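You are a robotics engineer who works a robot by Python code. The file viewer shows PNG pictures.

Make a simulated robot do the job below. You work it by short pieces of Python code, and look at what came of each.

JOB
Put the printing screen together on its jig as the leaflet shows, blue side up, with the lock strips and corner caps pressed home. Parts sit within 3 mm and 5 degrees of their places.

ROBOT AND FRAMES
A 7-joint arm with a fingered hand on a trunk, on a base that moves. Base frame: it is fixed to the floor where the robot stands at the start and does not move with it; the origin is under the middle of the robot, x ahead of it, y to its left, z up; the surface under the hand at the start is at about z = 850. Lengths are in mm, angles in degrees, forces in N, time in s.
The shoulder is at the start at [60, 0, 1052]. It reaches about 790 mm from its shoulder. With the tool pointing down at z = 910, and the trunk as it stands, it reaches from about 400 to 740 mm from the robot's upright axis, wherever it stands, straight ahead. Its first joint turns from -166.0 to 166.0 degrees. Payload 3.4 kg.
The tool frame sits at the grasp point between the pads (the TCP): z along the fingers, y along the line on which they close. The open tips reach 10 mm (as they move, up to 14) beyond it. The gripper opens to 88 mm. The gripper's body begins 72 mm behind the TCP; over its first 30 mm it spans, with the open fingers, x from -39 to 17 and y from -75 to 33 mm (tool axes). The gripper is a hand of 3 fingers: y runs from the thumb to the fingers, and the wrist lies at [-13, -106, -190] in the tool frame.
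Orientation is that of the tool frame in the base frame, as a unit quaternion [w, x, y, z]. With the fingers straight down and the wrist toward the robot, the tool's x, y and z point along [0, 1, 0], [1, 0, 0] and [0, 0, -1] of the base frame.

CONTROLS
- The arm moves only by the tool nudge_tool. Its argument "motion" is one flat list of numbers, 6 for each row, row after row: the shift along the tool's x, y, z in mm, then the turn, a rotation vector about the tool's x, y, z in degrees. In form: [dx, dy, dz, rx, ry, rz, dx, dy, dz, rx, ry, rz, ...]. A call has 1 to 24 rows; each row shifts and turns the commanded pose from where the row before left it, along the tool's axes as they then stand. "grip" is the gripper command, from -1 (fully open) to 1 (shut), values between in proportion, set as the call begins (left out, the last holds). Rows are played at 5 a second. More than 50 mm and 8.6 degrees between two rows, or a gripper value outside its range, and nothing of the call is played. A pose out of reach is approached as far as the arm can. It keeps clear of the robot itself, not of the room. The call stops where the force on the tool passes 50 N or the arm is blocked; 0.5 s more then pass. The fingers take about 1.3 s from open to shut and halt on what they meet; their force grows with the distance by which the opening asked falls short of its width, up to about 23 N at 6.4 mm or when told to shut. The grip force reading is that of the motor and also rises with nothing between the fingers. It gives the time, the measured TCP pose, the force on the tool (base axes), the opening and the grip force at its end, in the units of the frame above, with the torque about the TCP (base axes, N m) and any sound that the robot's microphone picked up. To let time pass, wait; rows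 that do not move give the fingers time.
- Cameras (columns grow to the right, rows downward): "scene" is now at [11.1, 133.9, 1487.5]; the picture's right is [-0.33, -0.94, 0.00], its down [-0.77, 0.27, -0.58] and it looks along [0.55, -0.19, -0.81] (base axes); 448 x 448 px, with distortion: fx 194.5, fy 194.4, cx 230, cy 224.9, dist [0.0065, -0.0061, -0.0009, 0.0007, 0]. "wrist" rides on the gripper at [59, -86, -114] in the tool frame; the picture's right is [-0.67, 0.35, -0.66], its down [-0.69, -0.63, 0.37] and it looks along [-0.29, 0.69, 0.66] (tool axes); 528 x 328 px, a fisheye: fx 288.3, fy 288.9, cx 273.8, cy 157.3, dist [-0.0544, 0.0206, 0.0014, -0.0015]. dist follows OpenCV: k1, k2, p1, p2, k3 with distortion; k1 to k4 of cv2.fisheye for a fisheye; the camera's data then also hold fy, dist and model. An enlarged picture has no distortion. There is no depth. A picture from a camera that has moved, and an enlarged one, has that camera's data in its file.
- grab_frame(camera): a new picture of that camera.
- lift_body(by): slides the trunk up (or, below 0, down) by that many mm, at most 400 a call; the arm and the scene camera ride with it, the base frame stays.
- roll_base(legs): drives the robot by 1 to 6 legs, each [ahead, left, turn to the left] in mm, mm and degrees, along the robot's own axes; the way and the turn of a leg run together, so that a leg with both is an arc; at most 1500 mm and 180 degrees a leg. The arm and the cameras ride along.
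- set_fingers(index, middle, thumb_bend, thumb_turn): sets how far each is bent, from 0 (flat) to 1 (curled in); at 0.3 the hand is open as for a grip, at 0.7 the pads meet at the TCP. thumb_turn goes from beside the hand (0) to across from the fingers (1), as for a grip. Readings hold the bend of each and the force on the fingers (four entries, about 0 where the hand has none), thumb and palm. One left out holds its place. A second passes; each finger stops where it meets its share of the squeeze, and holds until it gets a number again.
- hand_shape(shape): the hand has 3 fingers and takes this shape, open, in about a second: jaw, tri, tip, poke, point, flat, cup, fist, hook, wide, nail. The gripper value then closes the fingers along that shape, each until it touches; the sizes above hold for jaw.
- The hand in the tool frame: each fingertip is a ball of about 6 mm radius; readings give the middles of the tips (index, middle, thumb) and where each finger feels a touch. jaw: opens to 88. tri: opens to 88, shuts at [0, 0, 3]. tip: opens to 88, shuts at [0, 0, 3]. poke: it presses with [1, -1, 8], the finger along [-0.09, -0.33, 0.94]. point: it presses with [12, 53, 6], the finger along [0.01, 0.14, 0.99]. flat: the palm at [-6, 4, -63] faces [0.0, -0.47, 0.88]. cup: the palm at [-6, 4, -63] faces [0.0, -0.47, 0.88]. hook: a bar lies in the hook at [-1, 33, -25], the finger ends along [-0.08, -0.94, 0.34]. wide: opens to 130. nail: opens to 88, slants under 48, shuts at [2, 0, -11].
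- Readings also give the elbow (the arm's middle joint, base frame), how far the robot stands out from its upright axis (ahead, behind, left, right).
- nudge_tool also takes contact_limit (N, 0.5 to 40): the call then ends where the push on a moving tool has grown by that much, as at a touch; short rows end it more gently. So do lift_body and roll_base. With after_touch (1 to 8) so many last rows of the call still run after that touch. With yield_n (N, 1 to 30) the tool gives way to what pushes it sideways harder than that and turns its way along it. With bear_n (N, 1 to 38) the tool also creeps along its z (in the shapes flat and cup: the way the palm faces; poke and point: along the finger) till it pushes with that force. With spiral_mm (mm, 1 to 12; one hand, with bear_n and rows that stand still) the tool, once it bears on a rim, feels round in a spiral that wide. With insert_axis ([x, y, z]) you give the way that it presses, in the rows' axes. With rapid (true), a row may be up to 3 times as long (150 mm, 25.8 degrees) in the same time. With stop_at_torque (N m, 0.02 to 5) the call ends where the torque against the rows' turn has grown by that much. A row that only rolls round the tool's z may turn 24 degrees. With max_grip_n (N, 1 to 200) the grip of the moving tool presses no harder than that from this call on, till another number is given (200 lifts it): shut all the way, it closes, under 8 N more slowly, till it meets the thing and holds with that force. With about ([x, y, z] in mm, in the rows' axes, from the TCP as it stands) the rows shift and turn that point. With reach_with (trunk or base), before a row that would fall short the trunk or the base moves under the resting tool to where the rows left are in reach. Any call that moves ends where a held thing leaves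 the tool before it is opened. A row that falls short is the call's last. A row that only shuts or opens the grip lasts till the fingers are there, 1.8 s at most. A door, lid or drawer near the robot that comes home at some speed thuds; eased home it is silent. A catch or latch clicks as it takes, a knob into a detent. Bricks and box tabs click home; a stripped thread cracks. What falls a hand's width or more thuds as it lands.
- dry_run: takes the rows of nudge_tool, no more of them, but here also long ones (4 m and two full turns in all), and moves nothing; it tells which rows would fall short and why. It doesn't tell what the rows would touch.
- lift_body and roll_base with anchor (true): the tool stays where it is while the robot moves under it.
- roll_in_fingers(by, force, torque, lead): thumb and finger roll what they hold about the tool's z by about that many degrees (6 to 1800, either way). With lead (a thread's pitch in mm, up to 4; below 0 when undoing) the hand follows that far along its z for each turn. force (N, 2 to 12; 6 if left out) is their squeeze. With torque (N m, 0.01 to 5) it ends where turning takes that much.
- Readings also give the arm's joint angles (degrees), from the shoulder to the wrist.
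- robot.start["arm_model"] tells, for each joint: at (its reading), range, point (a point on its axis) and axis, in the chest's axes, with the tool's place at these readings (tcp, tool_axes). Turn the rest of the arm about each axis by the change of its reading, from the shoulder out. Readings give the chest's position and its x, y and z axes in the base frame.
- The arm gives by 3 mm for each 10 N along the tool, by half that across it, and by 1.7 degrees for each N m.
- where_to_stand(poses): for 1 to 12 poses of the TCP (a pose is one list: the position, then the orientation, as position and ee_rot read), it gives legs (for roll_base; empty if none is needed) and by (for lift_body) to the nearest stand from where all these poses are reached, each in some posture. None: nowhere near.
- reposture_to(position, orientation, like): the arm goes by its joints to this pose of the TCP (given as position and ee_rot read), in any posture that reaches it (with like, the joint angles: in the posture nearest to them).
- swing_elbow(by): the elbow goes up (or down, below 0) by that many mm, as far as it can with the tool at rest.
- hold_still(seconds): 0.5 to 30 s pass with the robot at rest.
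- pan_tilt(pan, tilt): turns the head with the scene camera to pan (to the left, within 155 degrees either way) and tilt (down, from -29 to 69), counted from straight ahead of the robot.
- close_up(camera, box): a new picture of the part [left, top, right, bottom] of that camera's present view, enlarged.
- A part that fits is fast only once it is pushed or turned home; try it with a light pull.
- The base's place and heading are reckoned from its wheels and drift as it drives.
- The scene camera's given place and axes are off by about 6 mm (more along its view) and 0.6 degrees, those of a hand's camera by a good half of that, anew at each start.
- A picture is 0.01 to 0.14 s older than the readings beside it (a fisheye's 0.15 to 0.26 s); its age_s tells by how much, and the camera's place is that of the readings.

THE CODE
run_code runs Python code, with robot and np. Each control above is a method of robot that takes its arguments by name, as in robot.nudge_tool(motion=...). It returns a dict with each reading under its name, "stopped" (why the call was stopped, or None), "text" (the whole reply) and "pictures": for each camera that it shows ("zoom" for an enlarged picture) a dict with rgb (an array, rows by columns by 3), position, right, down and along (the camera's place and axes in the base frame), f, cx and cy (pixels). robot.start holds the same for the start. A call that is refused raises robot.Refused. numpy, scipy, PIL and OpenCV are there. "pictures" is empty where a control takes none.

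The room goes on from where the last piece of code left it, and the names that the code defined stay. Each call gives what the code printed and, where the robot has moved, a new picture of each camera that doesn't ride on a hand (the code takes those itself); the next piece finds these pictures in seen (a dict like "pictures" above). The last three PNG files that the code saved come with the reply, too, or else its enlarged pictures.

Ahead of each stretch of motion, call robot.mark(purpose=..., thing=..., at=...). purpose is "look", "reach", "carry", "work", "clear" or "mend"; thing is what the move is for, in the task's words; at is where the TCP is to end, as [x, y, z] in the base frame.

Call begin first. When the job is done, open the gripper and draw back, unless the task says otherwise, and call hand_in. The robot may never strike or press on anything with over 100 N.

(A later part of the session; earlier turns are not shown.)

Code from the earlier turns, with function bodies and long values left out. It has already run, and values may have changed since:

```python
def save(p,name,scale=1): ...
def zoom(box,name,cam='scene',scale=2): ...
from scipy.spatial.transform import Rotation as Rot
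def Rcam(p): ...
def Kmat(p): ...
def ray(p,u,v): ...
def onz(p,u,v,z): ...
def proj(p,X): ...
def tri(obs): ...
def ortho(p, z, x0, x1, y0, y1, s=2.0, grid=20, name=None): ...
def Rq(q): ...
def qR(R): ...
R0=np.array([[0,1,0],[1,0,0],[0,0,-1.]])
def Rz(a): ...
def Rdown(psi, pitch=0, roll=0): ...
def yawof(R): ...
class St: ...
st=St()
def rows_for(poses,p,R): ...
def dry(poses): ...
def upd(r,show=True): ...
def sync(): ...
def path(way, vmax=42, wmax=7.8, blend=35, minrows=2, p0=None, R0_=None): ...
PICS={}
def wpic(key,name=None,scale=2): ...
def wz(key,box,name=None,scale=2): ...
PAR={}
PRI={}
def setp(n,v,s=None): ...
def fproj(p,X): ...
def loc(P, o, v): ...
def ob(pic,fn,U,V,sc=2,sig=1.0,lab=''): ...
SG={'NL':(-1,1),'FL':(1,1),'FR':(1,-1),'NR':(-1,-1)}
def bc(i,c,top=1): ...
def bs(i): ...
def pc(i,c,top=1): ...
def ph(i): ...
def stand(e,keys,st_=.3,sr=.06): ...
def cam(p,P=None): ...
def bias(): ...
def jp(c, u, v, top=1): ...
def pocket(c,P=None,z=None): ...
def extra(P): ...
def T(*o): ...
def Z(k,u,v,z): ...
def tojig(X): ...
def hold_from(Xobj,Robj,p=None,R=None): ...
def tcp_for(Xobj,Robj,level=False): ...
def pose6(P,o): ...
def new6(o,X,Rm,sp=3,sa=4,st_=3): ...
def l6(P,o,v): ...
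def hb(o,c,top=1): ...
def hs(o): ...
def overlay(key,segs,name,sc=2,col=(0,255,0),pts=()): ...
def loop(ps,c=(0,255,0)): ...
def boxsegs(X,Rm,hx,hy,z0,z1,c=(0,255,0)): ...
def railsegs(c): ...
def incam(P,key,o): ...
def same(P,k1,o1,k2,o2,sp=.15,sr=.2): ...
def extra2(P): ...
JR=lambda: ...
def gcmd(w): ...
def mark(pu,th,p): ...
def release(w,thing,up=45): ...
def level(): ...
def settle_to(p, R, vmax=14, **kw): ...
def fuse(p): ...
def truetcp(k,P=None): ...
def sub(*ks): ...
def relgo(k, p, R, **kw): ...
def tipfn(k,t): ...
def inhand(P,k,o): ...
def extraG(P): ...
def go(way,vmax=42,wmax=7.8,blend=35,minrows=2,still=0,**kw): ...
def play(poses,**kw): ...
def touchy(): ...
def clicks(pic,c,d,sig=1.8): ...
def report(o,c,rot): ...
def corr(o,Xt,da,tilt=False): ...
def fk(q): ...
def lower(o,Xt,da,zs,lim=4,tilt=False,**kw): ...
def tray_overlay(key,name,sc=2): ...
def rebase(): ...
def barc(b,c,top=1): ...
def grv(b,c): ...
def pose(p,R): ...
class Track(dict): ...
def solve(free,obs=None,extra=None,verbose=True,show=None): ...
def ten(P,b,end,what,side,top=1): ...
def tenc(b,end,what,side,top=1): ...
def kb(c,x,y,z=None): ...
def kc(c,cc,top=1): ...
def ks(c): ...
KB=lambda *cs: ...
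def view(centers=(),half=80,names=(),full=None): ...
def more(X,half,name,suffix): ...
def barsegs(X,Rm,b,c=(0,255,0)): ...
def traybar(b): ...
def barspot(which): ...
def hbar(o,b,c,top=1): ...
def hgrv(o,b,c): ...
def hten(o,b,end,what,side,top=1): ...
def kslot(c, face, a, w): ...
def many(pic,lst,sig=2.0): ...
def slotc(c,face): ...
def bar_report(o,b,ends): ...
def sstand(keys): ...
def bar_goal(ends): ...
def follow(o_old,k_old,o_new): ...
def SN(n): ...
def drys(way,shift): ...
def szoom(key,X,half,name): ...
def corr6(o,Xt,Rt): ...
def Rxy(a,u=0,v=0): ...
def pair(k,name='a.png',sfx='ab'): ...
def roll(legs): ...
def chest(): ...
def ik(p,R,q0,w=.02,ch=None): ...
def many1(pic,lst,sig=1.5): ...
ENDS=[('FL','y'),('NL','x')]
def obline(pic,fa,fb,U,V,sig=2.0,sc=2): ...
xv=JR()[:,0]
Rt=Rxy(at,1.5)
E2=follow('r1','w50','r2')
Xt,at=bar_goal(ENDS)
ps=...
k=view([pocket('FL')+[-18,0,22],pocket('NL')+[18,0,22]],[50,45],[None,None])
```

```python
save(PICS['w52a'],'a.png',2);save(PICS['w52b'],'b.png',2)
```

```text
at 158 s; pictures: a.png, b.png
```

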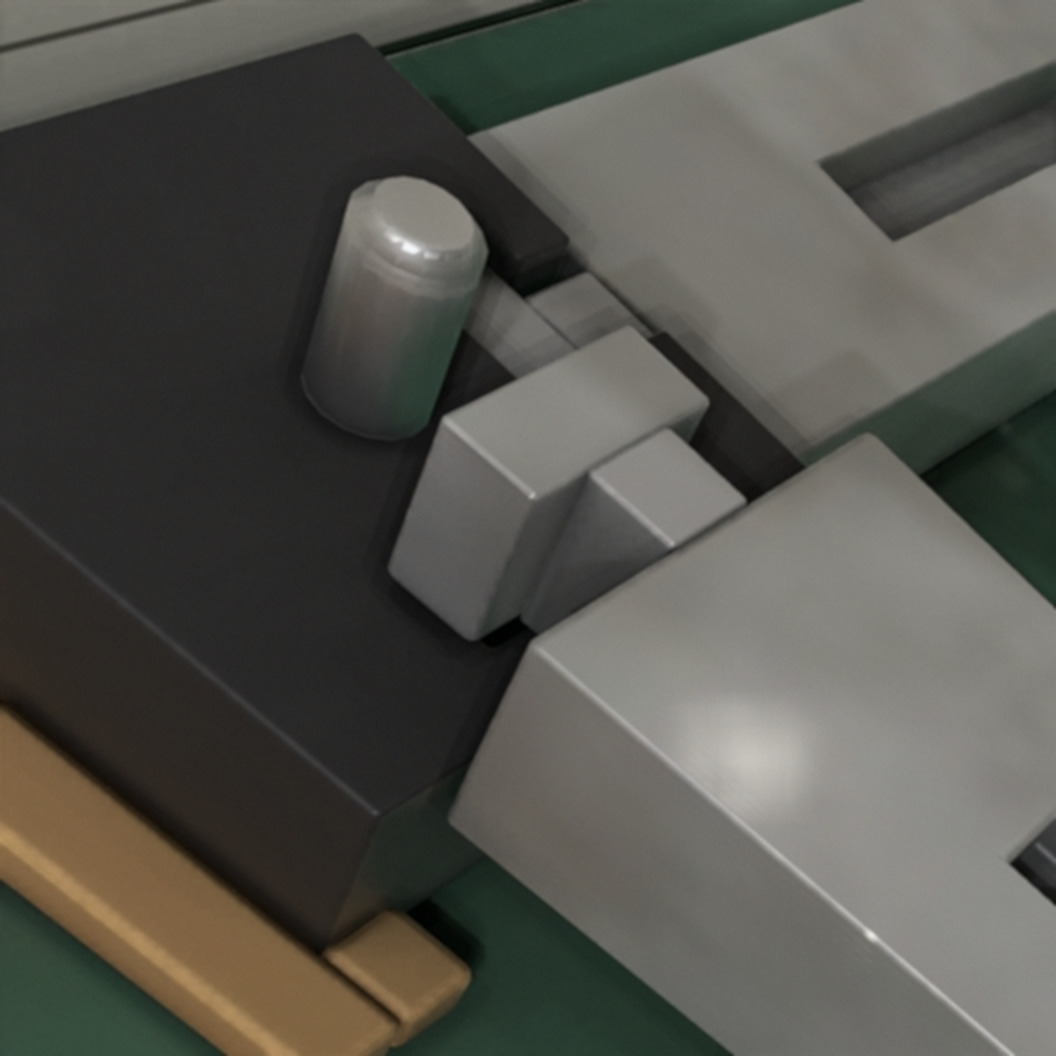

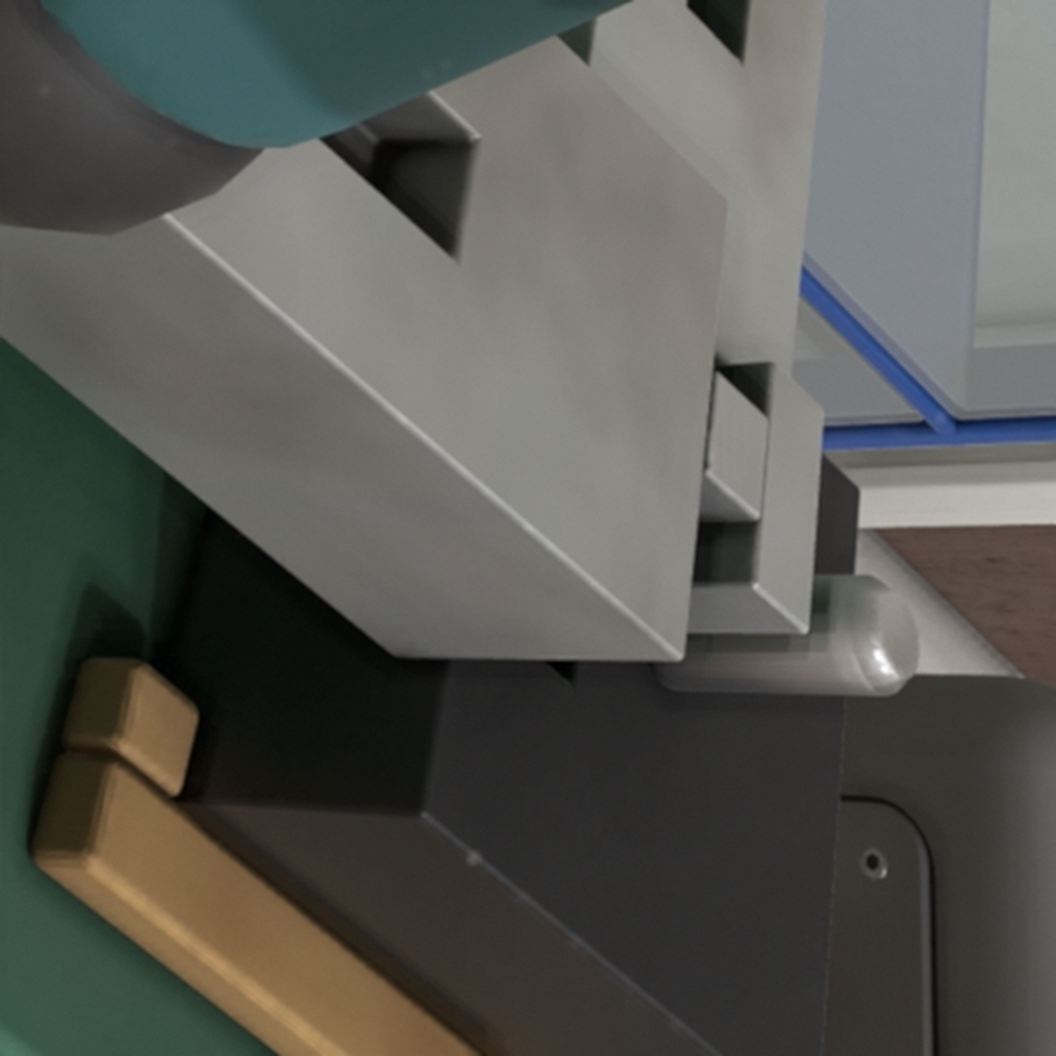

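```python
E3=follow('r2','w51','r3')
many('w52a',[(kc('FL','FL'),(359,33)),(kc('FL','NR'),(378,816)),(ks('FL'),(424,213)),(kslot('FL','y',2,-3),(489,650)),(kslot('FL','x','f',4),(571,239)),(kslot('FL','x','f',-4),(666,332)),(jp('FL','i','N'),(396,909)),(jp('FL','e','N'),(471,973)),(jp('FL','i','I'),(323,955)),
 (hbar('r3','C','NL'),(532,643)),(hbar('r3','C','FL'),(872,431)),(hbar('r3','C','NL',0),(448,821)),(hten('r3','C',1,'out',-1),(444,418)),(hten('r3','C',1,'out',1),(629,324)),(hten('r3','C',1,'in',1),(710,402)),(hten('r3','C',1,'in',-1),(533,499)),(hten('r3','C',1,'out',-1,0),(387,568)),(hten('r3','C',1,'in',-1,0),(470,642)),(hgrv('r3','C','NL'),(1004,860))])
many('w52b',[(kc('NL','FL'),(423,815)),(kc('NL','NR'),(861,490)),(kslot('NL','x',1,3),(574,686)),(ks('NL'),(897,628)),(jp('NL','e','N'),(144,661)),(jp('NL','i','N'),(201,712)),(jp('NL','i','I'),(180,798)),(jp('NL','e','O'),(87,866)),
 (hbar('r3','C','FR'),(727,202)),(hbar('r3','C','NR'),(683,662)),(hbar('r3','C','NR',0),(394,657)),(hgrv('r3','C','FR'),(481,137)),(hgrv('r3','C','NR'),(459,263)),(hten('r3','C',-1,'out',1),(823,411)),(hten('r3','C',-1,'out',-1),(808,634)),(hten('r3','C',-1,'in',1),(773,362)),(hten('r3','C',-1,'in',-1),(755,585))])
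obline('w52b',kc('NL','FL'),kc('NL','NL'),715,1052);obline('w52b',kc('NL','NL'),kc('NL','NR'),822,1050)
obline('w52a',kc('FL','NL'),kc('FL','NR'),5,500);obline('w52a',kc('FL','NL'),kc('FL','FL'),5,130)
s=solve(SN(51)+E2+st.S+E3+KB('FL','NL'),sub('w51','w52'),extra=[lambda P:same(P,'w50','r1','w51','r2',.5,.7)],show=E3+KB('FL','NL'))
bar_report('r3','C',ENDS);Xt,at=bar_goal(ENDS);print(Xt,at,JR().T@(pose6(PAR,'r3')[0]-Xt))
for k_,o_ in(('w50','r1'),('w51','r2'),('w52','r3')): print(Rot.from_matrix(inhand(PAR,k_,o_)[1]@R0.T).as_rotvec(degrees=True).round(2).tolist())
```

```text
r3_x=482.96(0.14), r3_y=74.67(0.19), r3_z=888.45(0.22), r3_a=-96.52(0.13), r3_u=0.05(0.17), r3_v=0.10(0.37), kFL_x=592.03(0.11), kFL_y=59.38(0.12), kFL_a=-98.27(0.15), kNL_x=374.14(0.22), kNL_y=89.64(0.13), kNL_a=-7.44(0.22)
rms 0.53 []
FL tenon bottom - slot (jig axes) [-0.11, 2.39, 1.81]
NL tenon bottom - slot (jig axes) [-0.2, -2.33, 1.64]
tilt 0.05 0.1 in hand [-0.7 -0.7 14.3]
[483.1  74.6 868.5] -97.9142645496206 [-0.1  0.  20. ]
[0.99, 0.44, 0.76]
[0.65, 0.03, -0.02]
[0.78, 0.05, -1.43]
at 158 s; pictures: none, as the robot has not moved
```

```python
lower('r3',Xt,PAR['r3_a']-at,[20.6,20.6,20.6],lim=4)
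k=view([pocket('FL')+[-18,0,22],pocket('NL')+[18,0,22]],[50,45],['a.png','b.png'])
print(st.last['finger forces'],st.last['bend'],st.last['fingertips'])
```

```text
t 159.3 stop: None | p [485.2  76.1 903.7] yaw -99.3 tz [ 0.1 -0.6] | F [-0.6, 0.4, -0.7] T [0.0, 0.01, 0.02] w 22.8 g 12.6 | cmd-meas [-0.7 -1.5  2.2]
    ['mean force: [0.04, -0.02, -1.19]', 'touch: [[5.0, 13.7, 4.2], [-9.0, 15.0, 3.1], [-0.2, -15.9, 3.3]]', "joints allow a turn about the tool's z of: [90.0, -80.0]"]
height over goal by reading 20.9
view w53
[7.7, 3.8, 0.0, 0.0, 11.5, 0.1] [0.59, 0.59, 0.59, 1.0] [[5.5, 17.0, 4.5], [-8.6, 18.7, 2.5], [-0.1, -19.1, 3.1]]
at 159 s; pictures: scene, a.png, b.png
```

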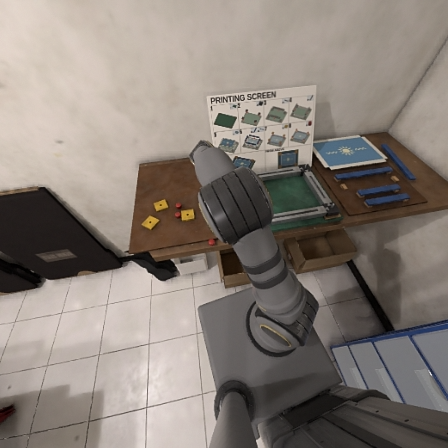

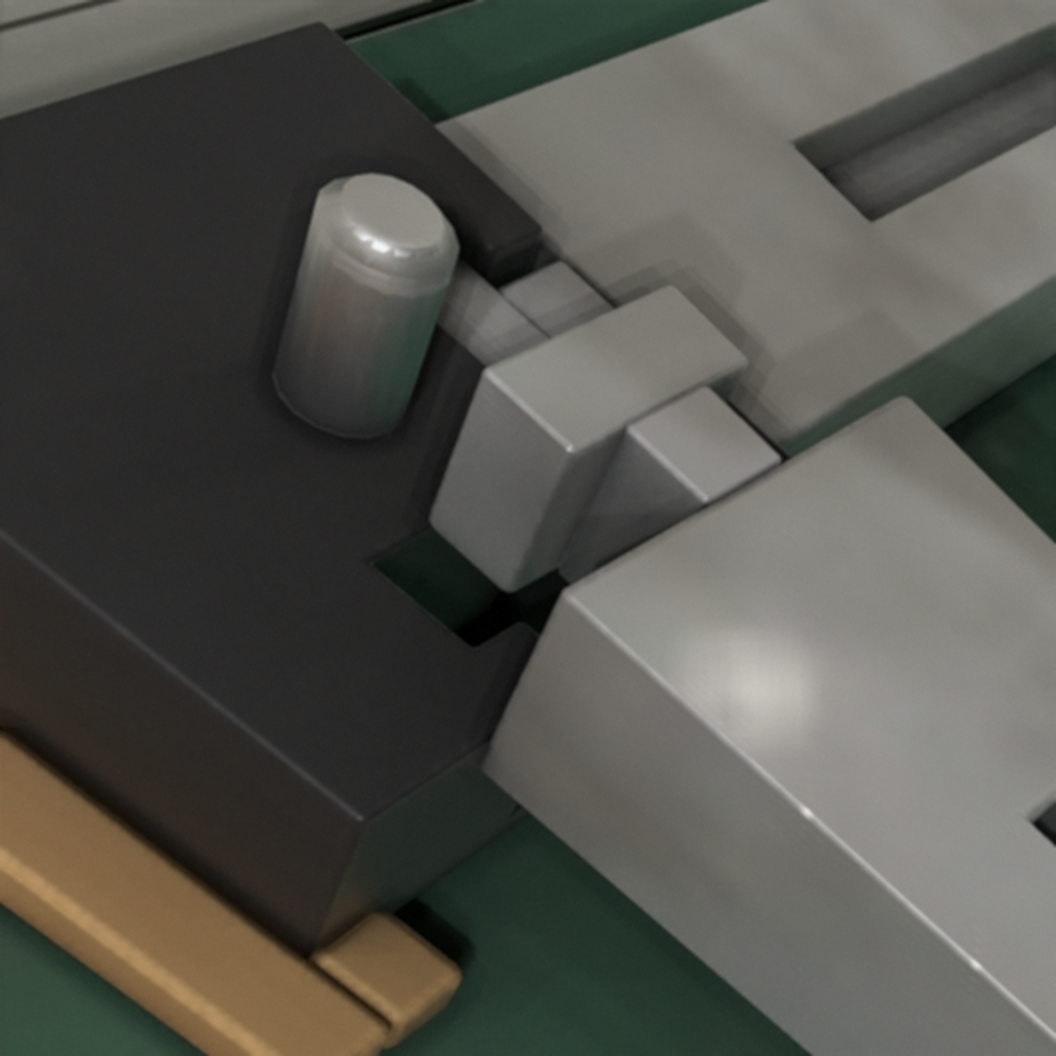

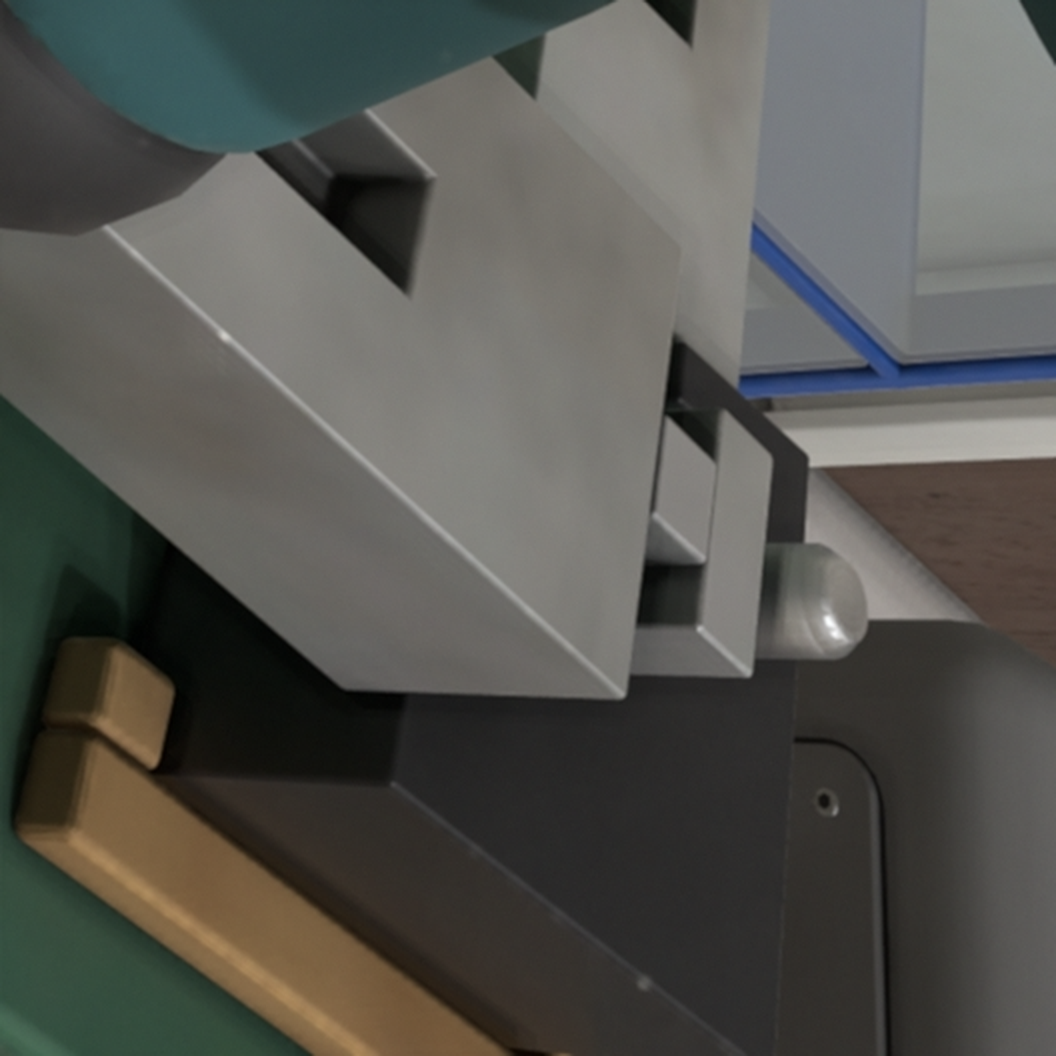

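```python
import inspect
print([ (o[0],o[5]) for o in sub('w53')][:5])
pair('w53')
```

```text
[]
at 159 s; pictures: a.png
```

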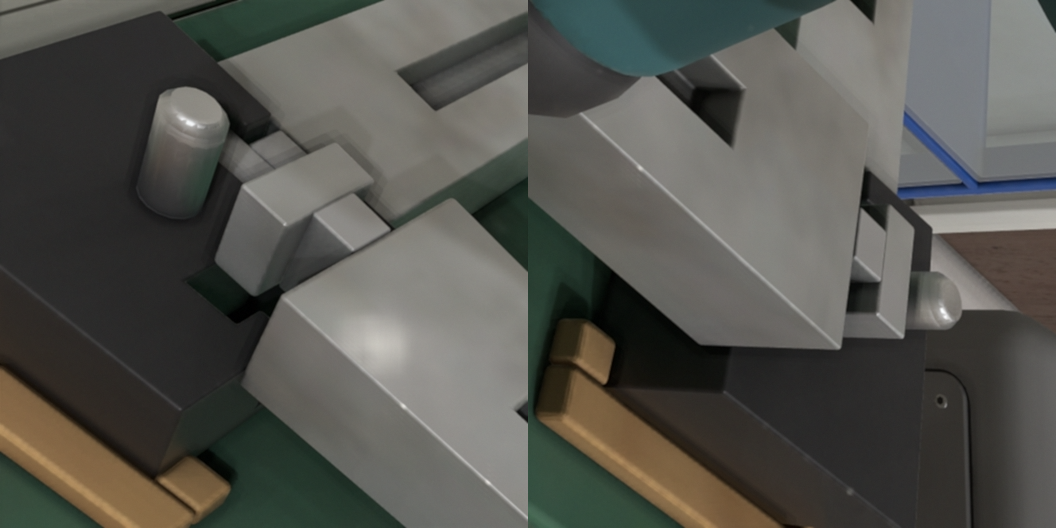

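```python
E4=follow('r3','w52','r4')
o='r4'
many('w53a',[(kc('FL','FL'),(320,22)),(kc('FL','NR'),(362,823)),(ks('FL'),(394,209)),(kslot('FL','y',1,-3),(366,561)),(kslot('FL','y',2,-3),(473,649)),(kslot('FL','x','f',4),(543,230)),
 (jp('FL','i','N'),(384,910)),(jp('FL','e','N'),(462,972)),(jp('FL','i','I'),(312,957)),
 (hbar(o,'C','NL'),(565,592)),(hbar(o,'C','FL'),(906,394)),(hbar(o,'C','NL',0),(482,769)),
 (hten(o,'C',1,'out',-1),(485,371)),(hten(o,'C',1,'out',1),(671,284)),(hten(o,'C',1,'in',1),(748,362)),(hten(o,'C',1,'in',-1),(570,451)),(hten(o,'C',1,'out',-1,0),(429,521)),(hten(o,'C',1,'in',-1,0),(509,594)),(hgrv(o,'C','NL'),(1026,820))])
many('w53b',[(kc('NL','FL'),(392,784)),(kc('NL','NR'),(810,456)),(ks('NL'),(846,594)),(jp('NL','e','N'),(120,641)),(jp('NL','i','N'),(176,688)),(jp('NL','i','I'),(156,770)),(jp('NL','e','O'),(66,838)),
 (hbar(o,'C','FR'),(681,247)),(hbar(o,'C','NR'),(625,699)),(hbar(o,'C','NR',0),(343,689)),(hgrv(o,'C','FR'),(437,175)),(hgrv(o,'C','NR'),(412,299)),
 (hten(o,'C',-1,'out',1),(773,458)),(hten(o,'C',-1,'out',-1),(751,678)),(hten(o,'C',-1,'in',1),(722,409)),(hten(o,'C',-1,'in',-1),(699,627))])
solve(st.S+E4,sub('w53')); bar_report('r4','C',ENDS); print(Xt,at,PAR['r4_a']-at, pose6(PAR,'r4')[0])
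```

```text
e53_dx=-2.76(0.09), e53_dy=-1.79(0.09), e53_dz=0.48(0.12), r4_x=483.12(0.12), r4_y=74.36(0.19), r4_z=888.89(0.21), r4_a=-99.40(0.13), r4_u=0.23(0.18), r4_v=-0.34(0.38)
rms 0.59 []
FL tenon bottom - slot (jig axes) [0.1, -2.72, 2.56]
NL tenon bottom - slot (jig axes) [-0.03, 2.31, 1.78]
tilt 0.23 -0.34 in hand [-0.2 -0.7 14.5]
[483.1  74.6 868.5] -97.9142645496206 -1.4867835501550815 [483.1  74.4 888.9]
at 159 s; pictures: none, as the robot has not moved
```

```python
mark('carry','short bar',[484.5,74.6,885])
r=lower('r4',Xt,-1.40,[20.6,20.0,19,17.5,16,13],lim=2.5); print(r['stopped'])
k=view([slotc('FL','y')+[0,0,5],slotc('NL','x')+[0,0,5]],half=55); pair(k)
```

```text
t 160.9 stop: None | p [484.5  75.3 897. ] yaw -97.8 tz [-0.2 -0.7] | F [-0.4, -0.1, -0.1] T [0.01, 0.01, 0.01] w 22.8 g 12.2 | cmd-meas [ 0.  -0.5  1.5]
    ['touch: [[4.8, 13.8, 4.0], [-9.2, 14.3, 3.1], [-0.1, -15.8, 3.6]]', "joints allow a turn about the tool's z of: [90.0, -70.0]"]
height over goal by reading 14.0
None
view w54
at 161 s; pictures: scene, a.png
```

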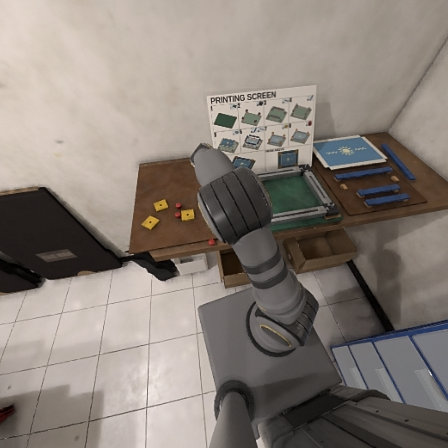

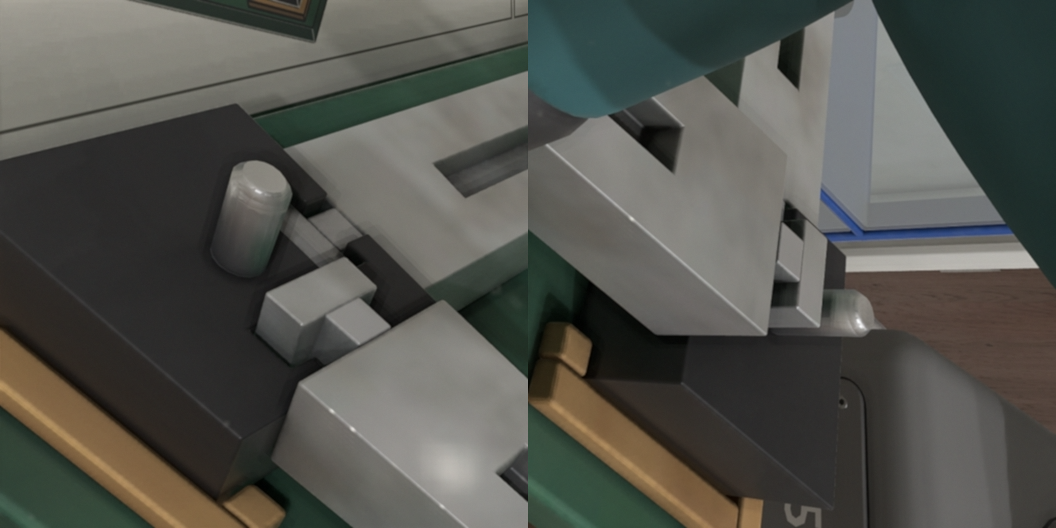

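```python
R=st.cR
ps=[(st.goal+[0,0,z],R) for z in (9,5,2,0,-1.3,-2.5)]
assert dry(ps).startswith('every')
r=play(ps,contact_limit=7); print(r['stopped'])
k=view([slotc('FL','y')+[0,0,0],slotc('NL','x')+[0,0,0]],half=55); pair(k)
```

```text
t 162.3 stop: None | p [483.6  74.2 881.7] yaw -97.8 tz [-0.  -0.7] | F [-1.0, -0.1, 3.9] T [0.02, -0.02, -0.03] w 23.3 g 12.1 | cmd-meas [0.9 0.6 1.3]
    ['touch: [[6.1, 13.6, 4.1], [-8.3, 14.6, 2.8], [0.3, -15.8, 3.0]]', "joints allow a turn about the tool's z of: [100.0, -70.0]"]
None
view w55
at 162 s; pictures: scene, a.png
```

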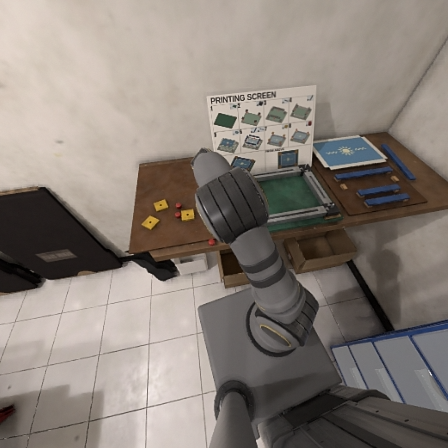

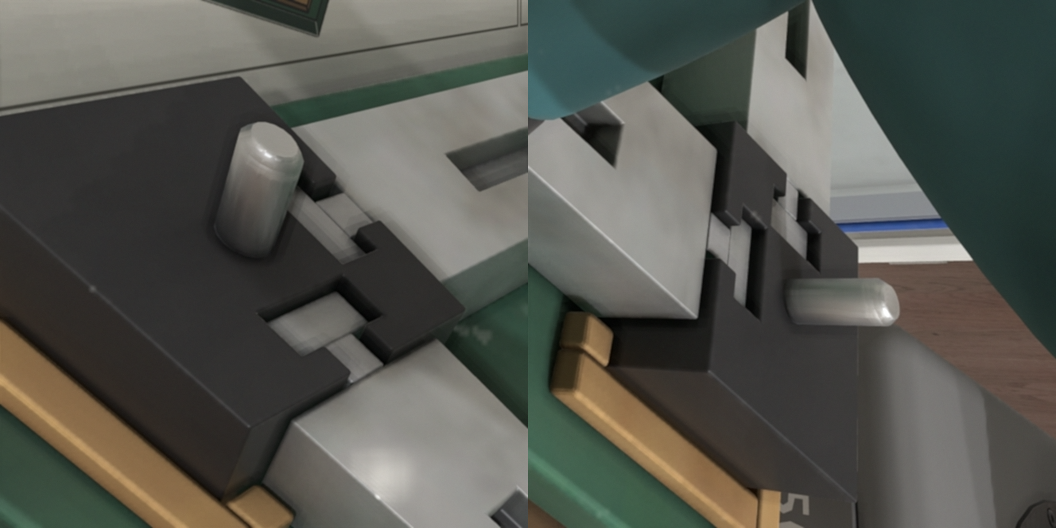

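```python
mark('clear','short bar',st.cp+[0,0,80])
r=play([(st.cp+[0,0,1.0],st.cR)],grip=gcmd(42))
r=go([(st.cp+[0,0,80],st.cR)],still=1)
k=view([],full='a.png')
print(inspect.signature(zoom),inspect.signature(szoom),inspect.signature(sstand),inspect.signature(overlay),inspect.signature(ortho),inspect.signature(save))
print(list(PICS.keys()))
```

```text
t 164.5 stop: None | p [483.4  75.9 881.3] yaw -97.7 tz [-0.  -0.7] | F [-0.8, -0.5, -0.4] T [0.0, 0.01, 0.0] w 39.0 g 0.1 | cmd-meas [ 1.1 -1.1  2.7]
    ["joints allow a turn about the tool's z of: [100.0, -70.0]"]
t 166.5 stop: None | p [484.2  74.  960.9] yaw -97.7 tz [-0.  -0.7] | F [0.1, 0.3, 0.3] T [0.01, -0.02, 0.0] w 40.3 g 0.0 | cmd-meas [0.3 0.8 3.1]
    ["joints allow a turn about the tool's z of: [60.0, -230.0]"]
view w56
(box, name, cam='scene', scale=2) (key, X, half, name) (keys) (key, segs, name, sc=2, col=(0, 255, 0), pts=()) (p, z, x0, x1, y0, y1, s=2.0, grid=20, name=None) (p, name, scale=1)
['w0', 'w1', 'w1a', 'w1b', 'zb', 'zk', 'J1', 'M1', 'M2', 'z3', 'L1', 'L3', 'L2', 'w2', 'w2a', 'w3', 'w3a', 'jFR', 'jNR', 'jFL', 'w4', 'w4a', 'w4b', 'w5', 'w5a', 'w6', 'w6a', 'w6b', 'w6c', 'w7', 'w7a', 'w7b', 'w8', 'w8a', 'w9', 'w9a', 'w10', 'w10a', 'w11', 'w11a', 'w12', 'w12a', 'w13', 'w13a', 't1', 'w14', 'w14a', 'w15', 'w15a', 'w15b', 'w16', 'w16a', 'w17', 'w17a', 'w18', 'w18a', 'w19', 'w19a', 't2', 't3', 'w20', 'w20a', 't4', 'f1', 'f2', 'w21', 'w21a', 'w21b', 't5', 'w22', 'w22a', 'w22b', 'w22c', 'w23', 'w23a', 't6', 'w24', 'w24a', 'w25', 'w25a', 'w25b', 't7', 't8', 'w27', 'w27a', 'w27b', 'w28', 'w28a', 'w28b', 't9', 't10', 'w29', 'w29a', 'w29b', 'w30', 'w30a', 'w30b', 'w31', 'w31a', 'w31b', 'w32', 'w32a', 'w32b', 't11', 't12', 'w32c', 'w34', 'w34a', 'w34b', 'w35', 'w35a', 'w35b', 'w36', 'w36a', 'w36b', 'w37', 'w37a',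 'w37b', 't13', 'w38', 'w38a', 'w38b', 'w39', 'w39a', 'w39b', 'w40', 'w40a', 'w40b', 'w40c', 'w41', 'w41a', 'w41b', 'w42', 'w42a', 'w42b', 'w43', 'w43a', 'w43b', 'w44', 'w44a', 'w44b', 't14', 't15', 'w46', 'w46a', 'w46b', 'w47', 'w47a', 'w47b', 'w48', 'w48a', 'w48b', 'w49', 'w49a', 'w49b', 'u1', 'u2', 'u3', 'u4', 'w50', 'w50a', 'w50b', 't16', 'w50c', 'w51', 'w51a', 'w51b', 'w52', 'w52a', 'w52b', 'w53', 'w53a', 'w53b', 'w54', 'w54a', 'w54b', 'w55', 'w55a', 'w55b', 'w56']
at 166 s; pictures: scene, a.png
```

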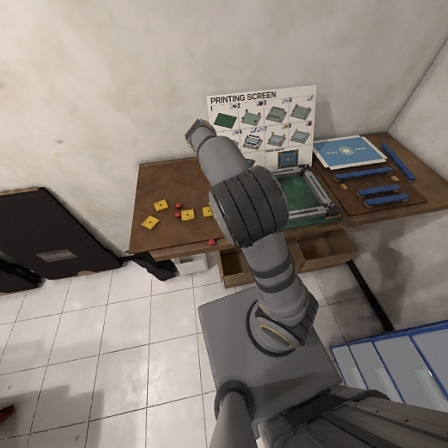

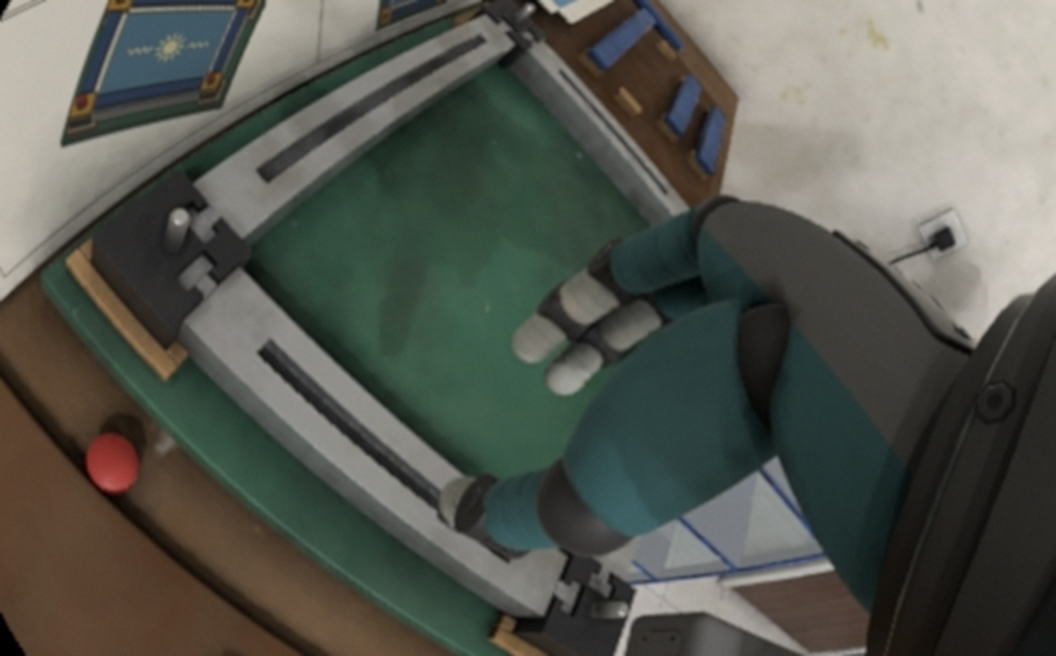

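```python
save(PICS['L1'],'a.png',2);save(PICS['L2'],'b.png',2);save(PICS['L3'],'c.png',2)
```

```text
at 166 s; pictures: a.png, b.png, c.png
```

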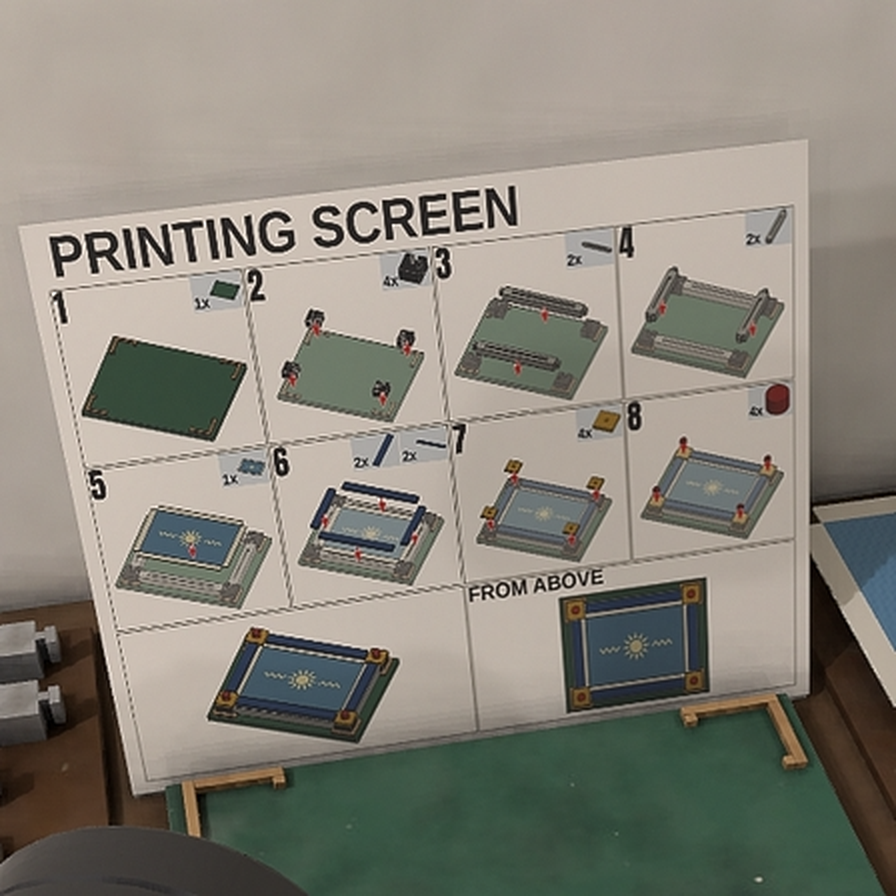

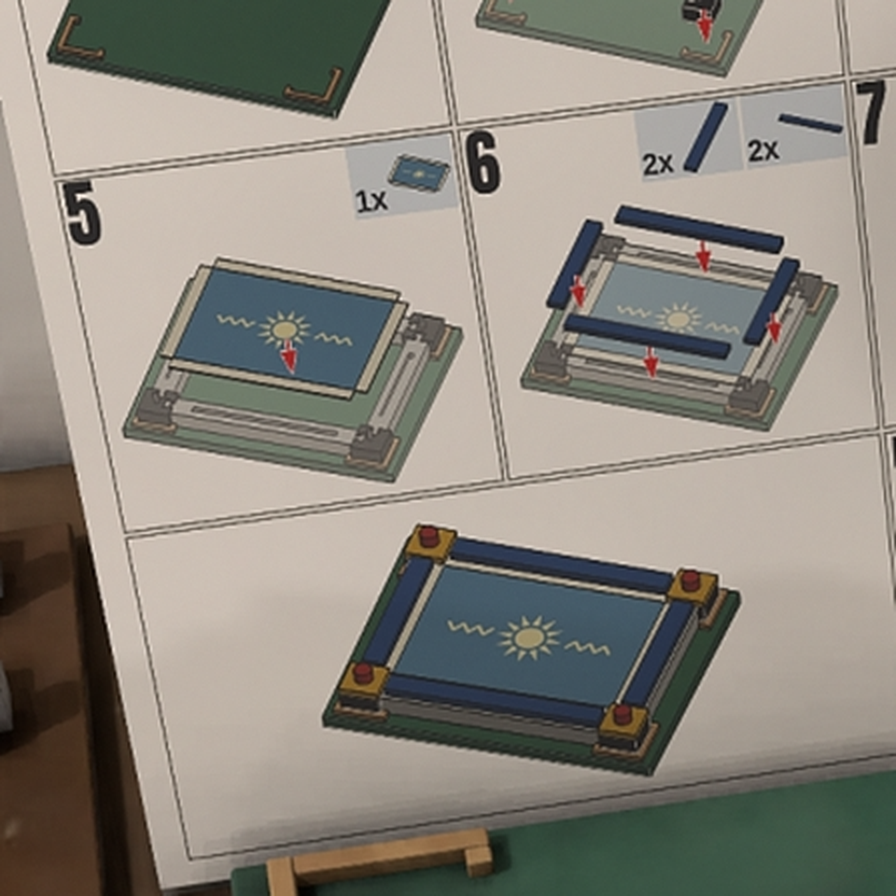

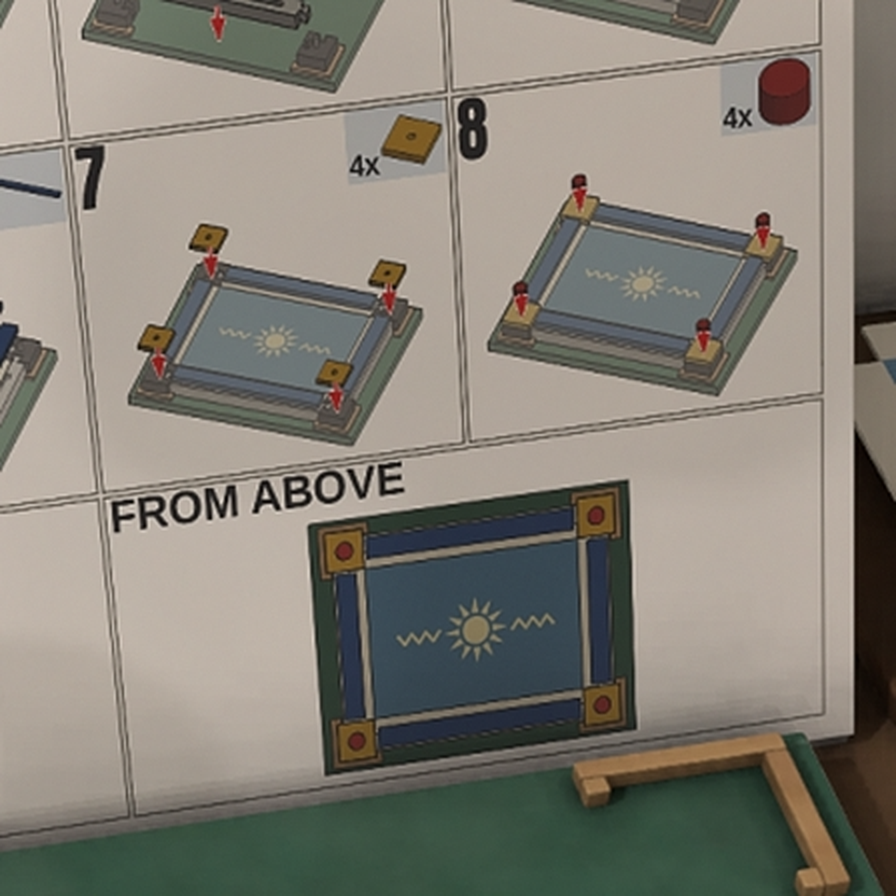

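```python
save(PICS['M1'],'a.png',2);save(PICS['w4b'],'b.png',2);save(PICS['w15b'],'c.png',2)
```

```text
at 166 s; pictures: a.png, b.png, c.png
```

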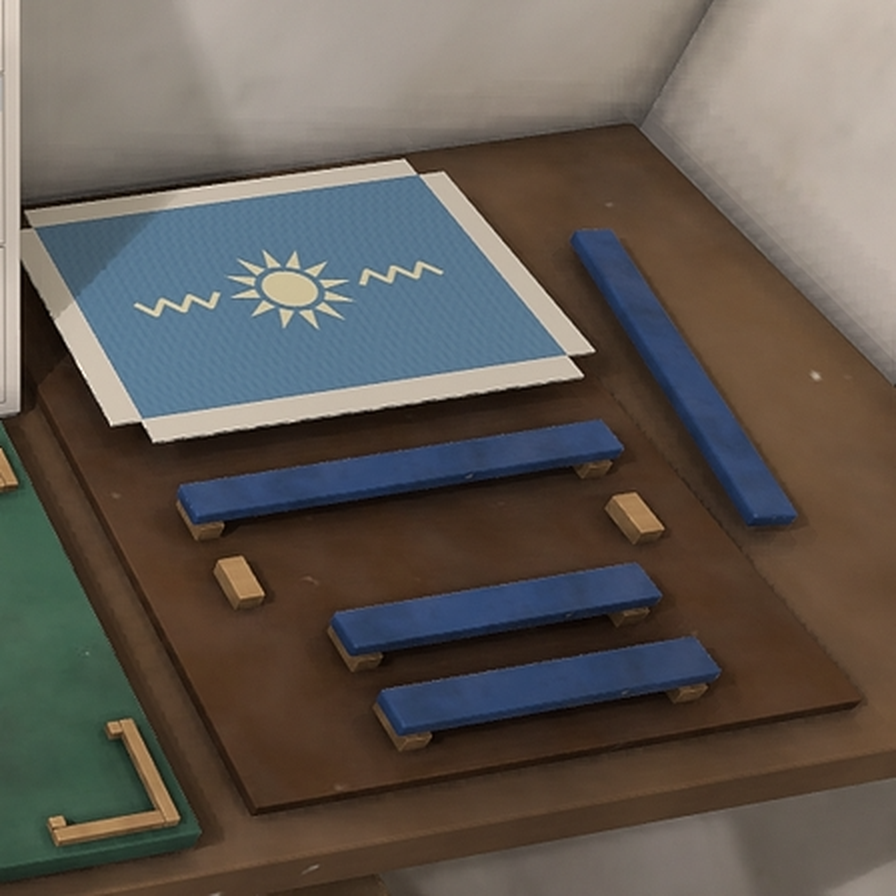

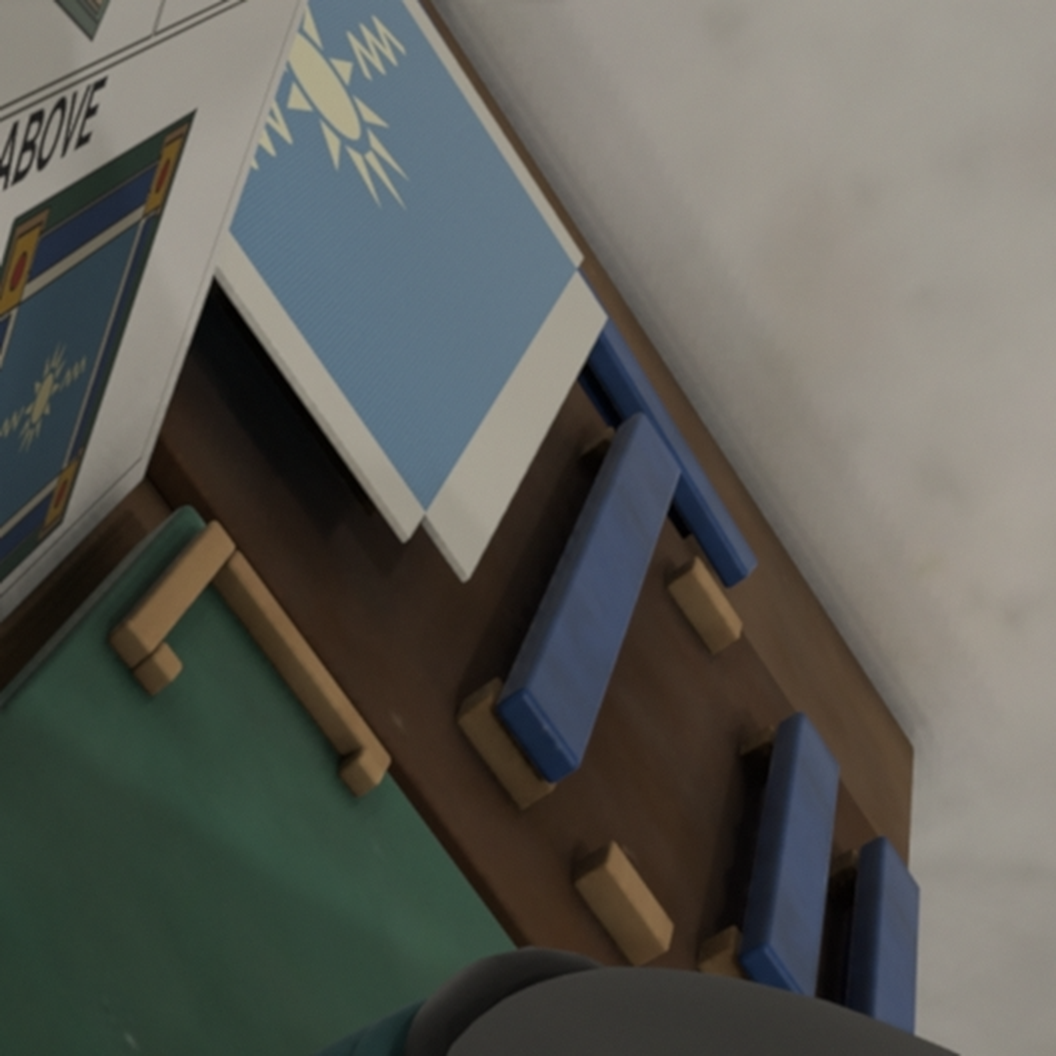

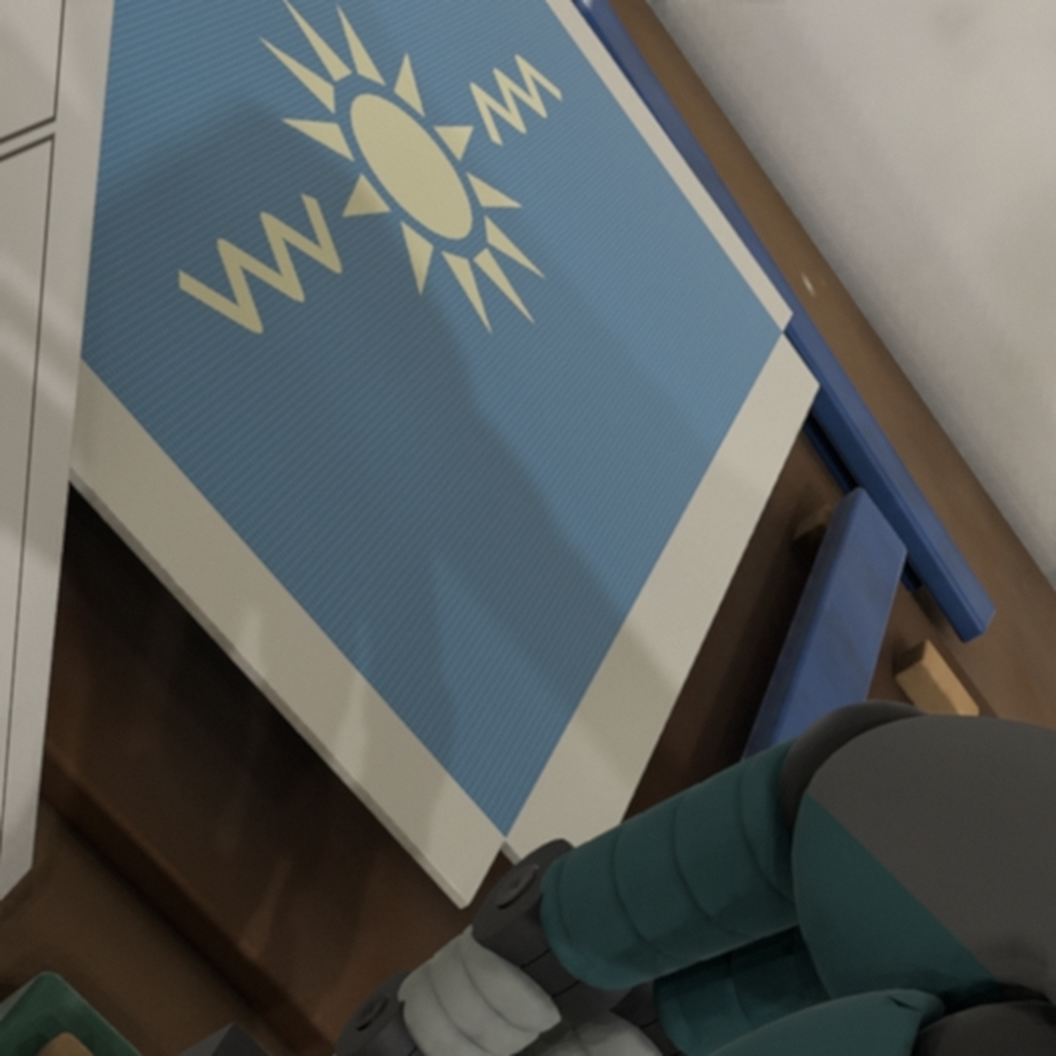

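```python
more((305,165),70,'a.png','a'); more((290,240),80,'b.png','b')
print(PICS['w56a'].keys())
```

```text
dict_keys(['position', 'right', 'down', 'along', 'f', 'cx', 'cy', 'age_s', 'rgb', 'tp', 'tR', 'stand', 'raw'])
at 166 s; pictures: a.png, b.png
```

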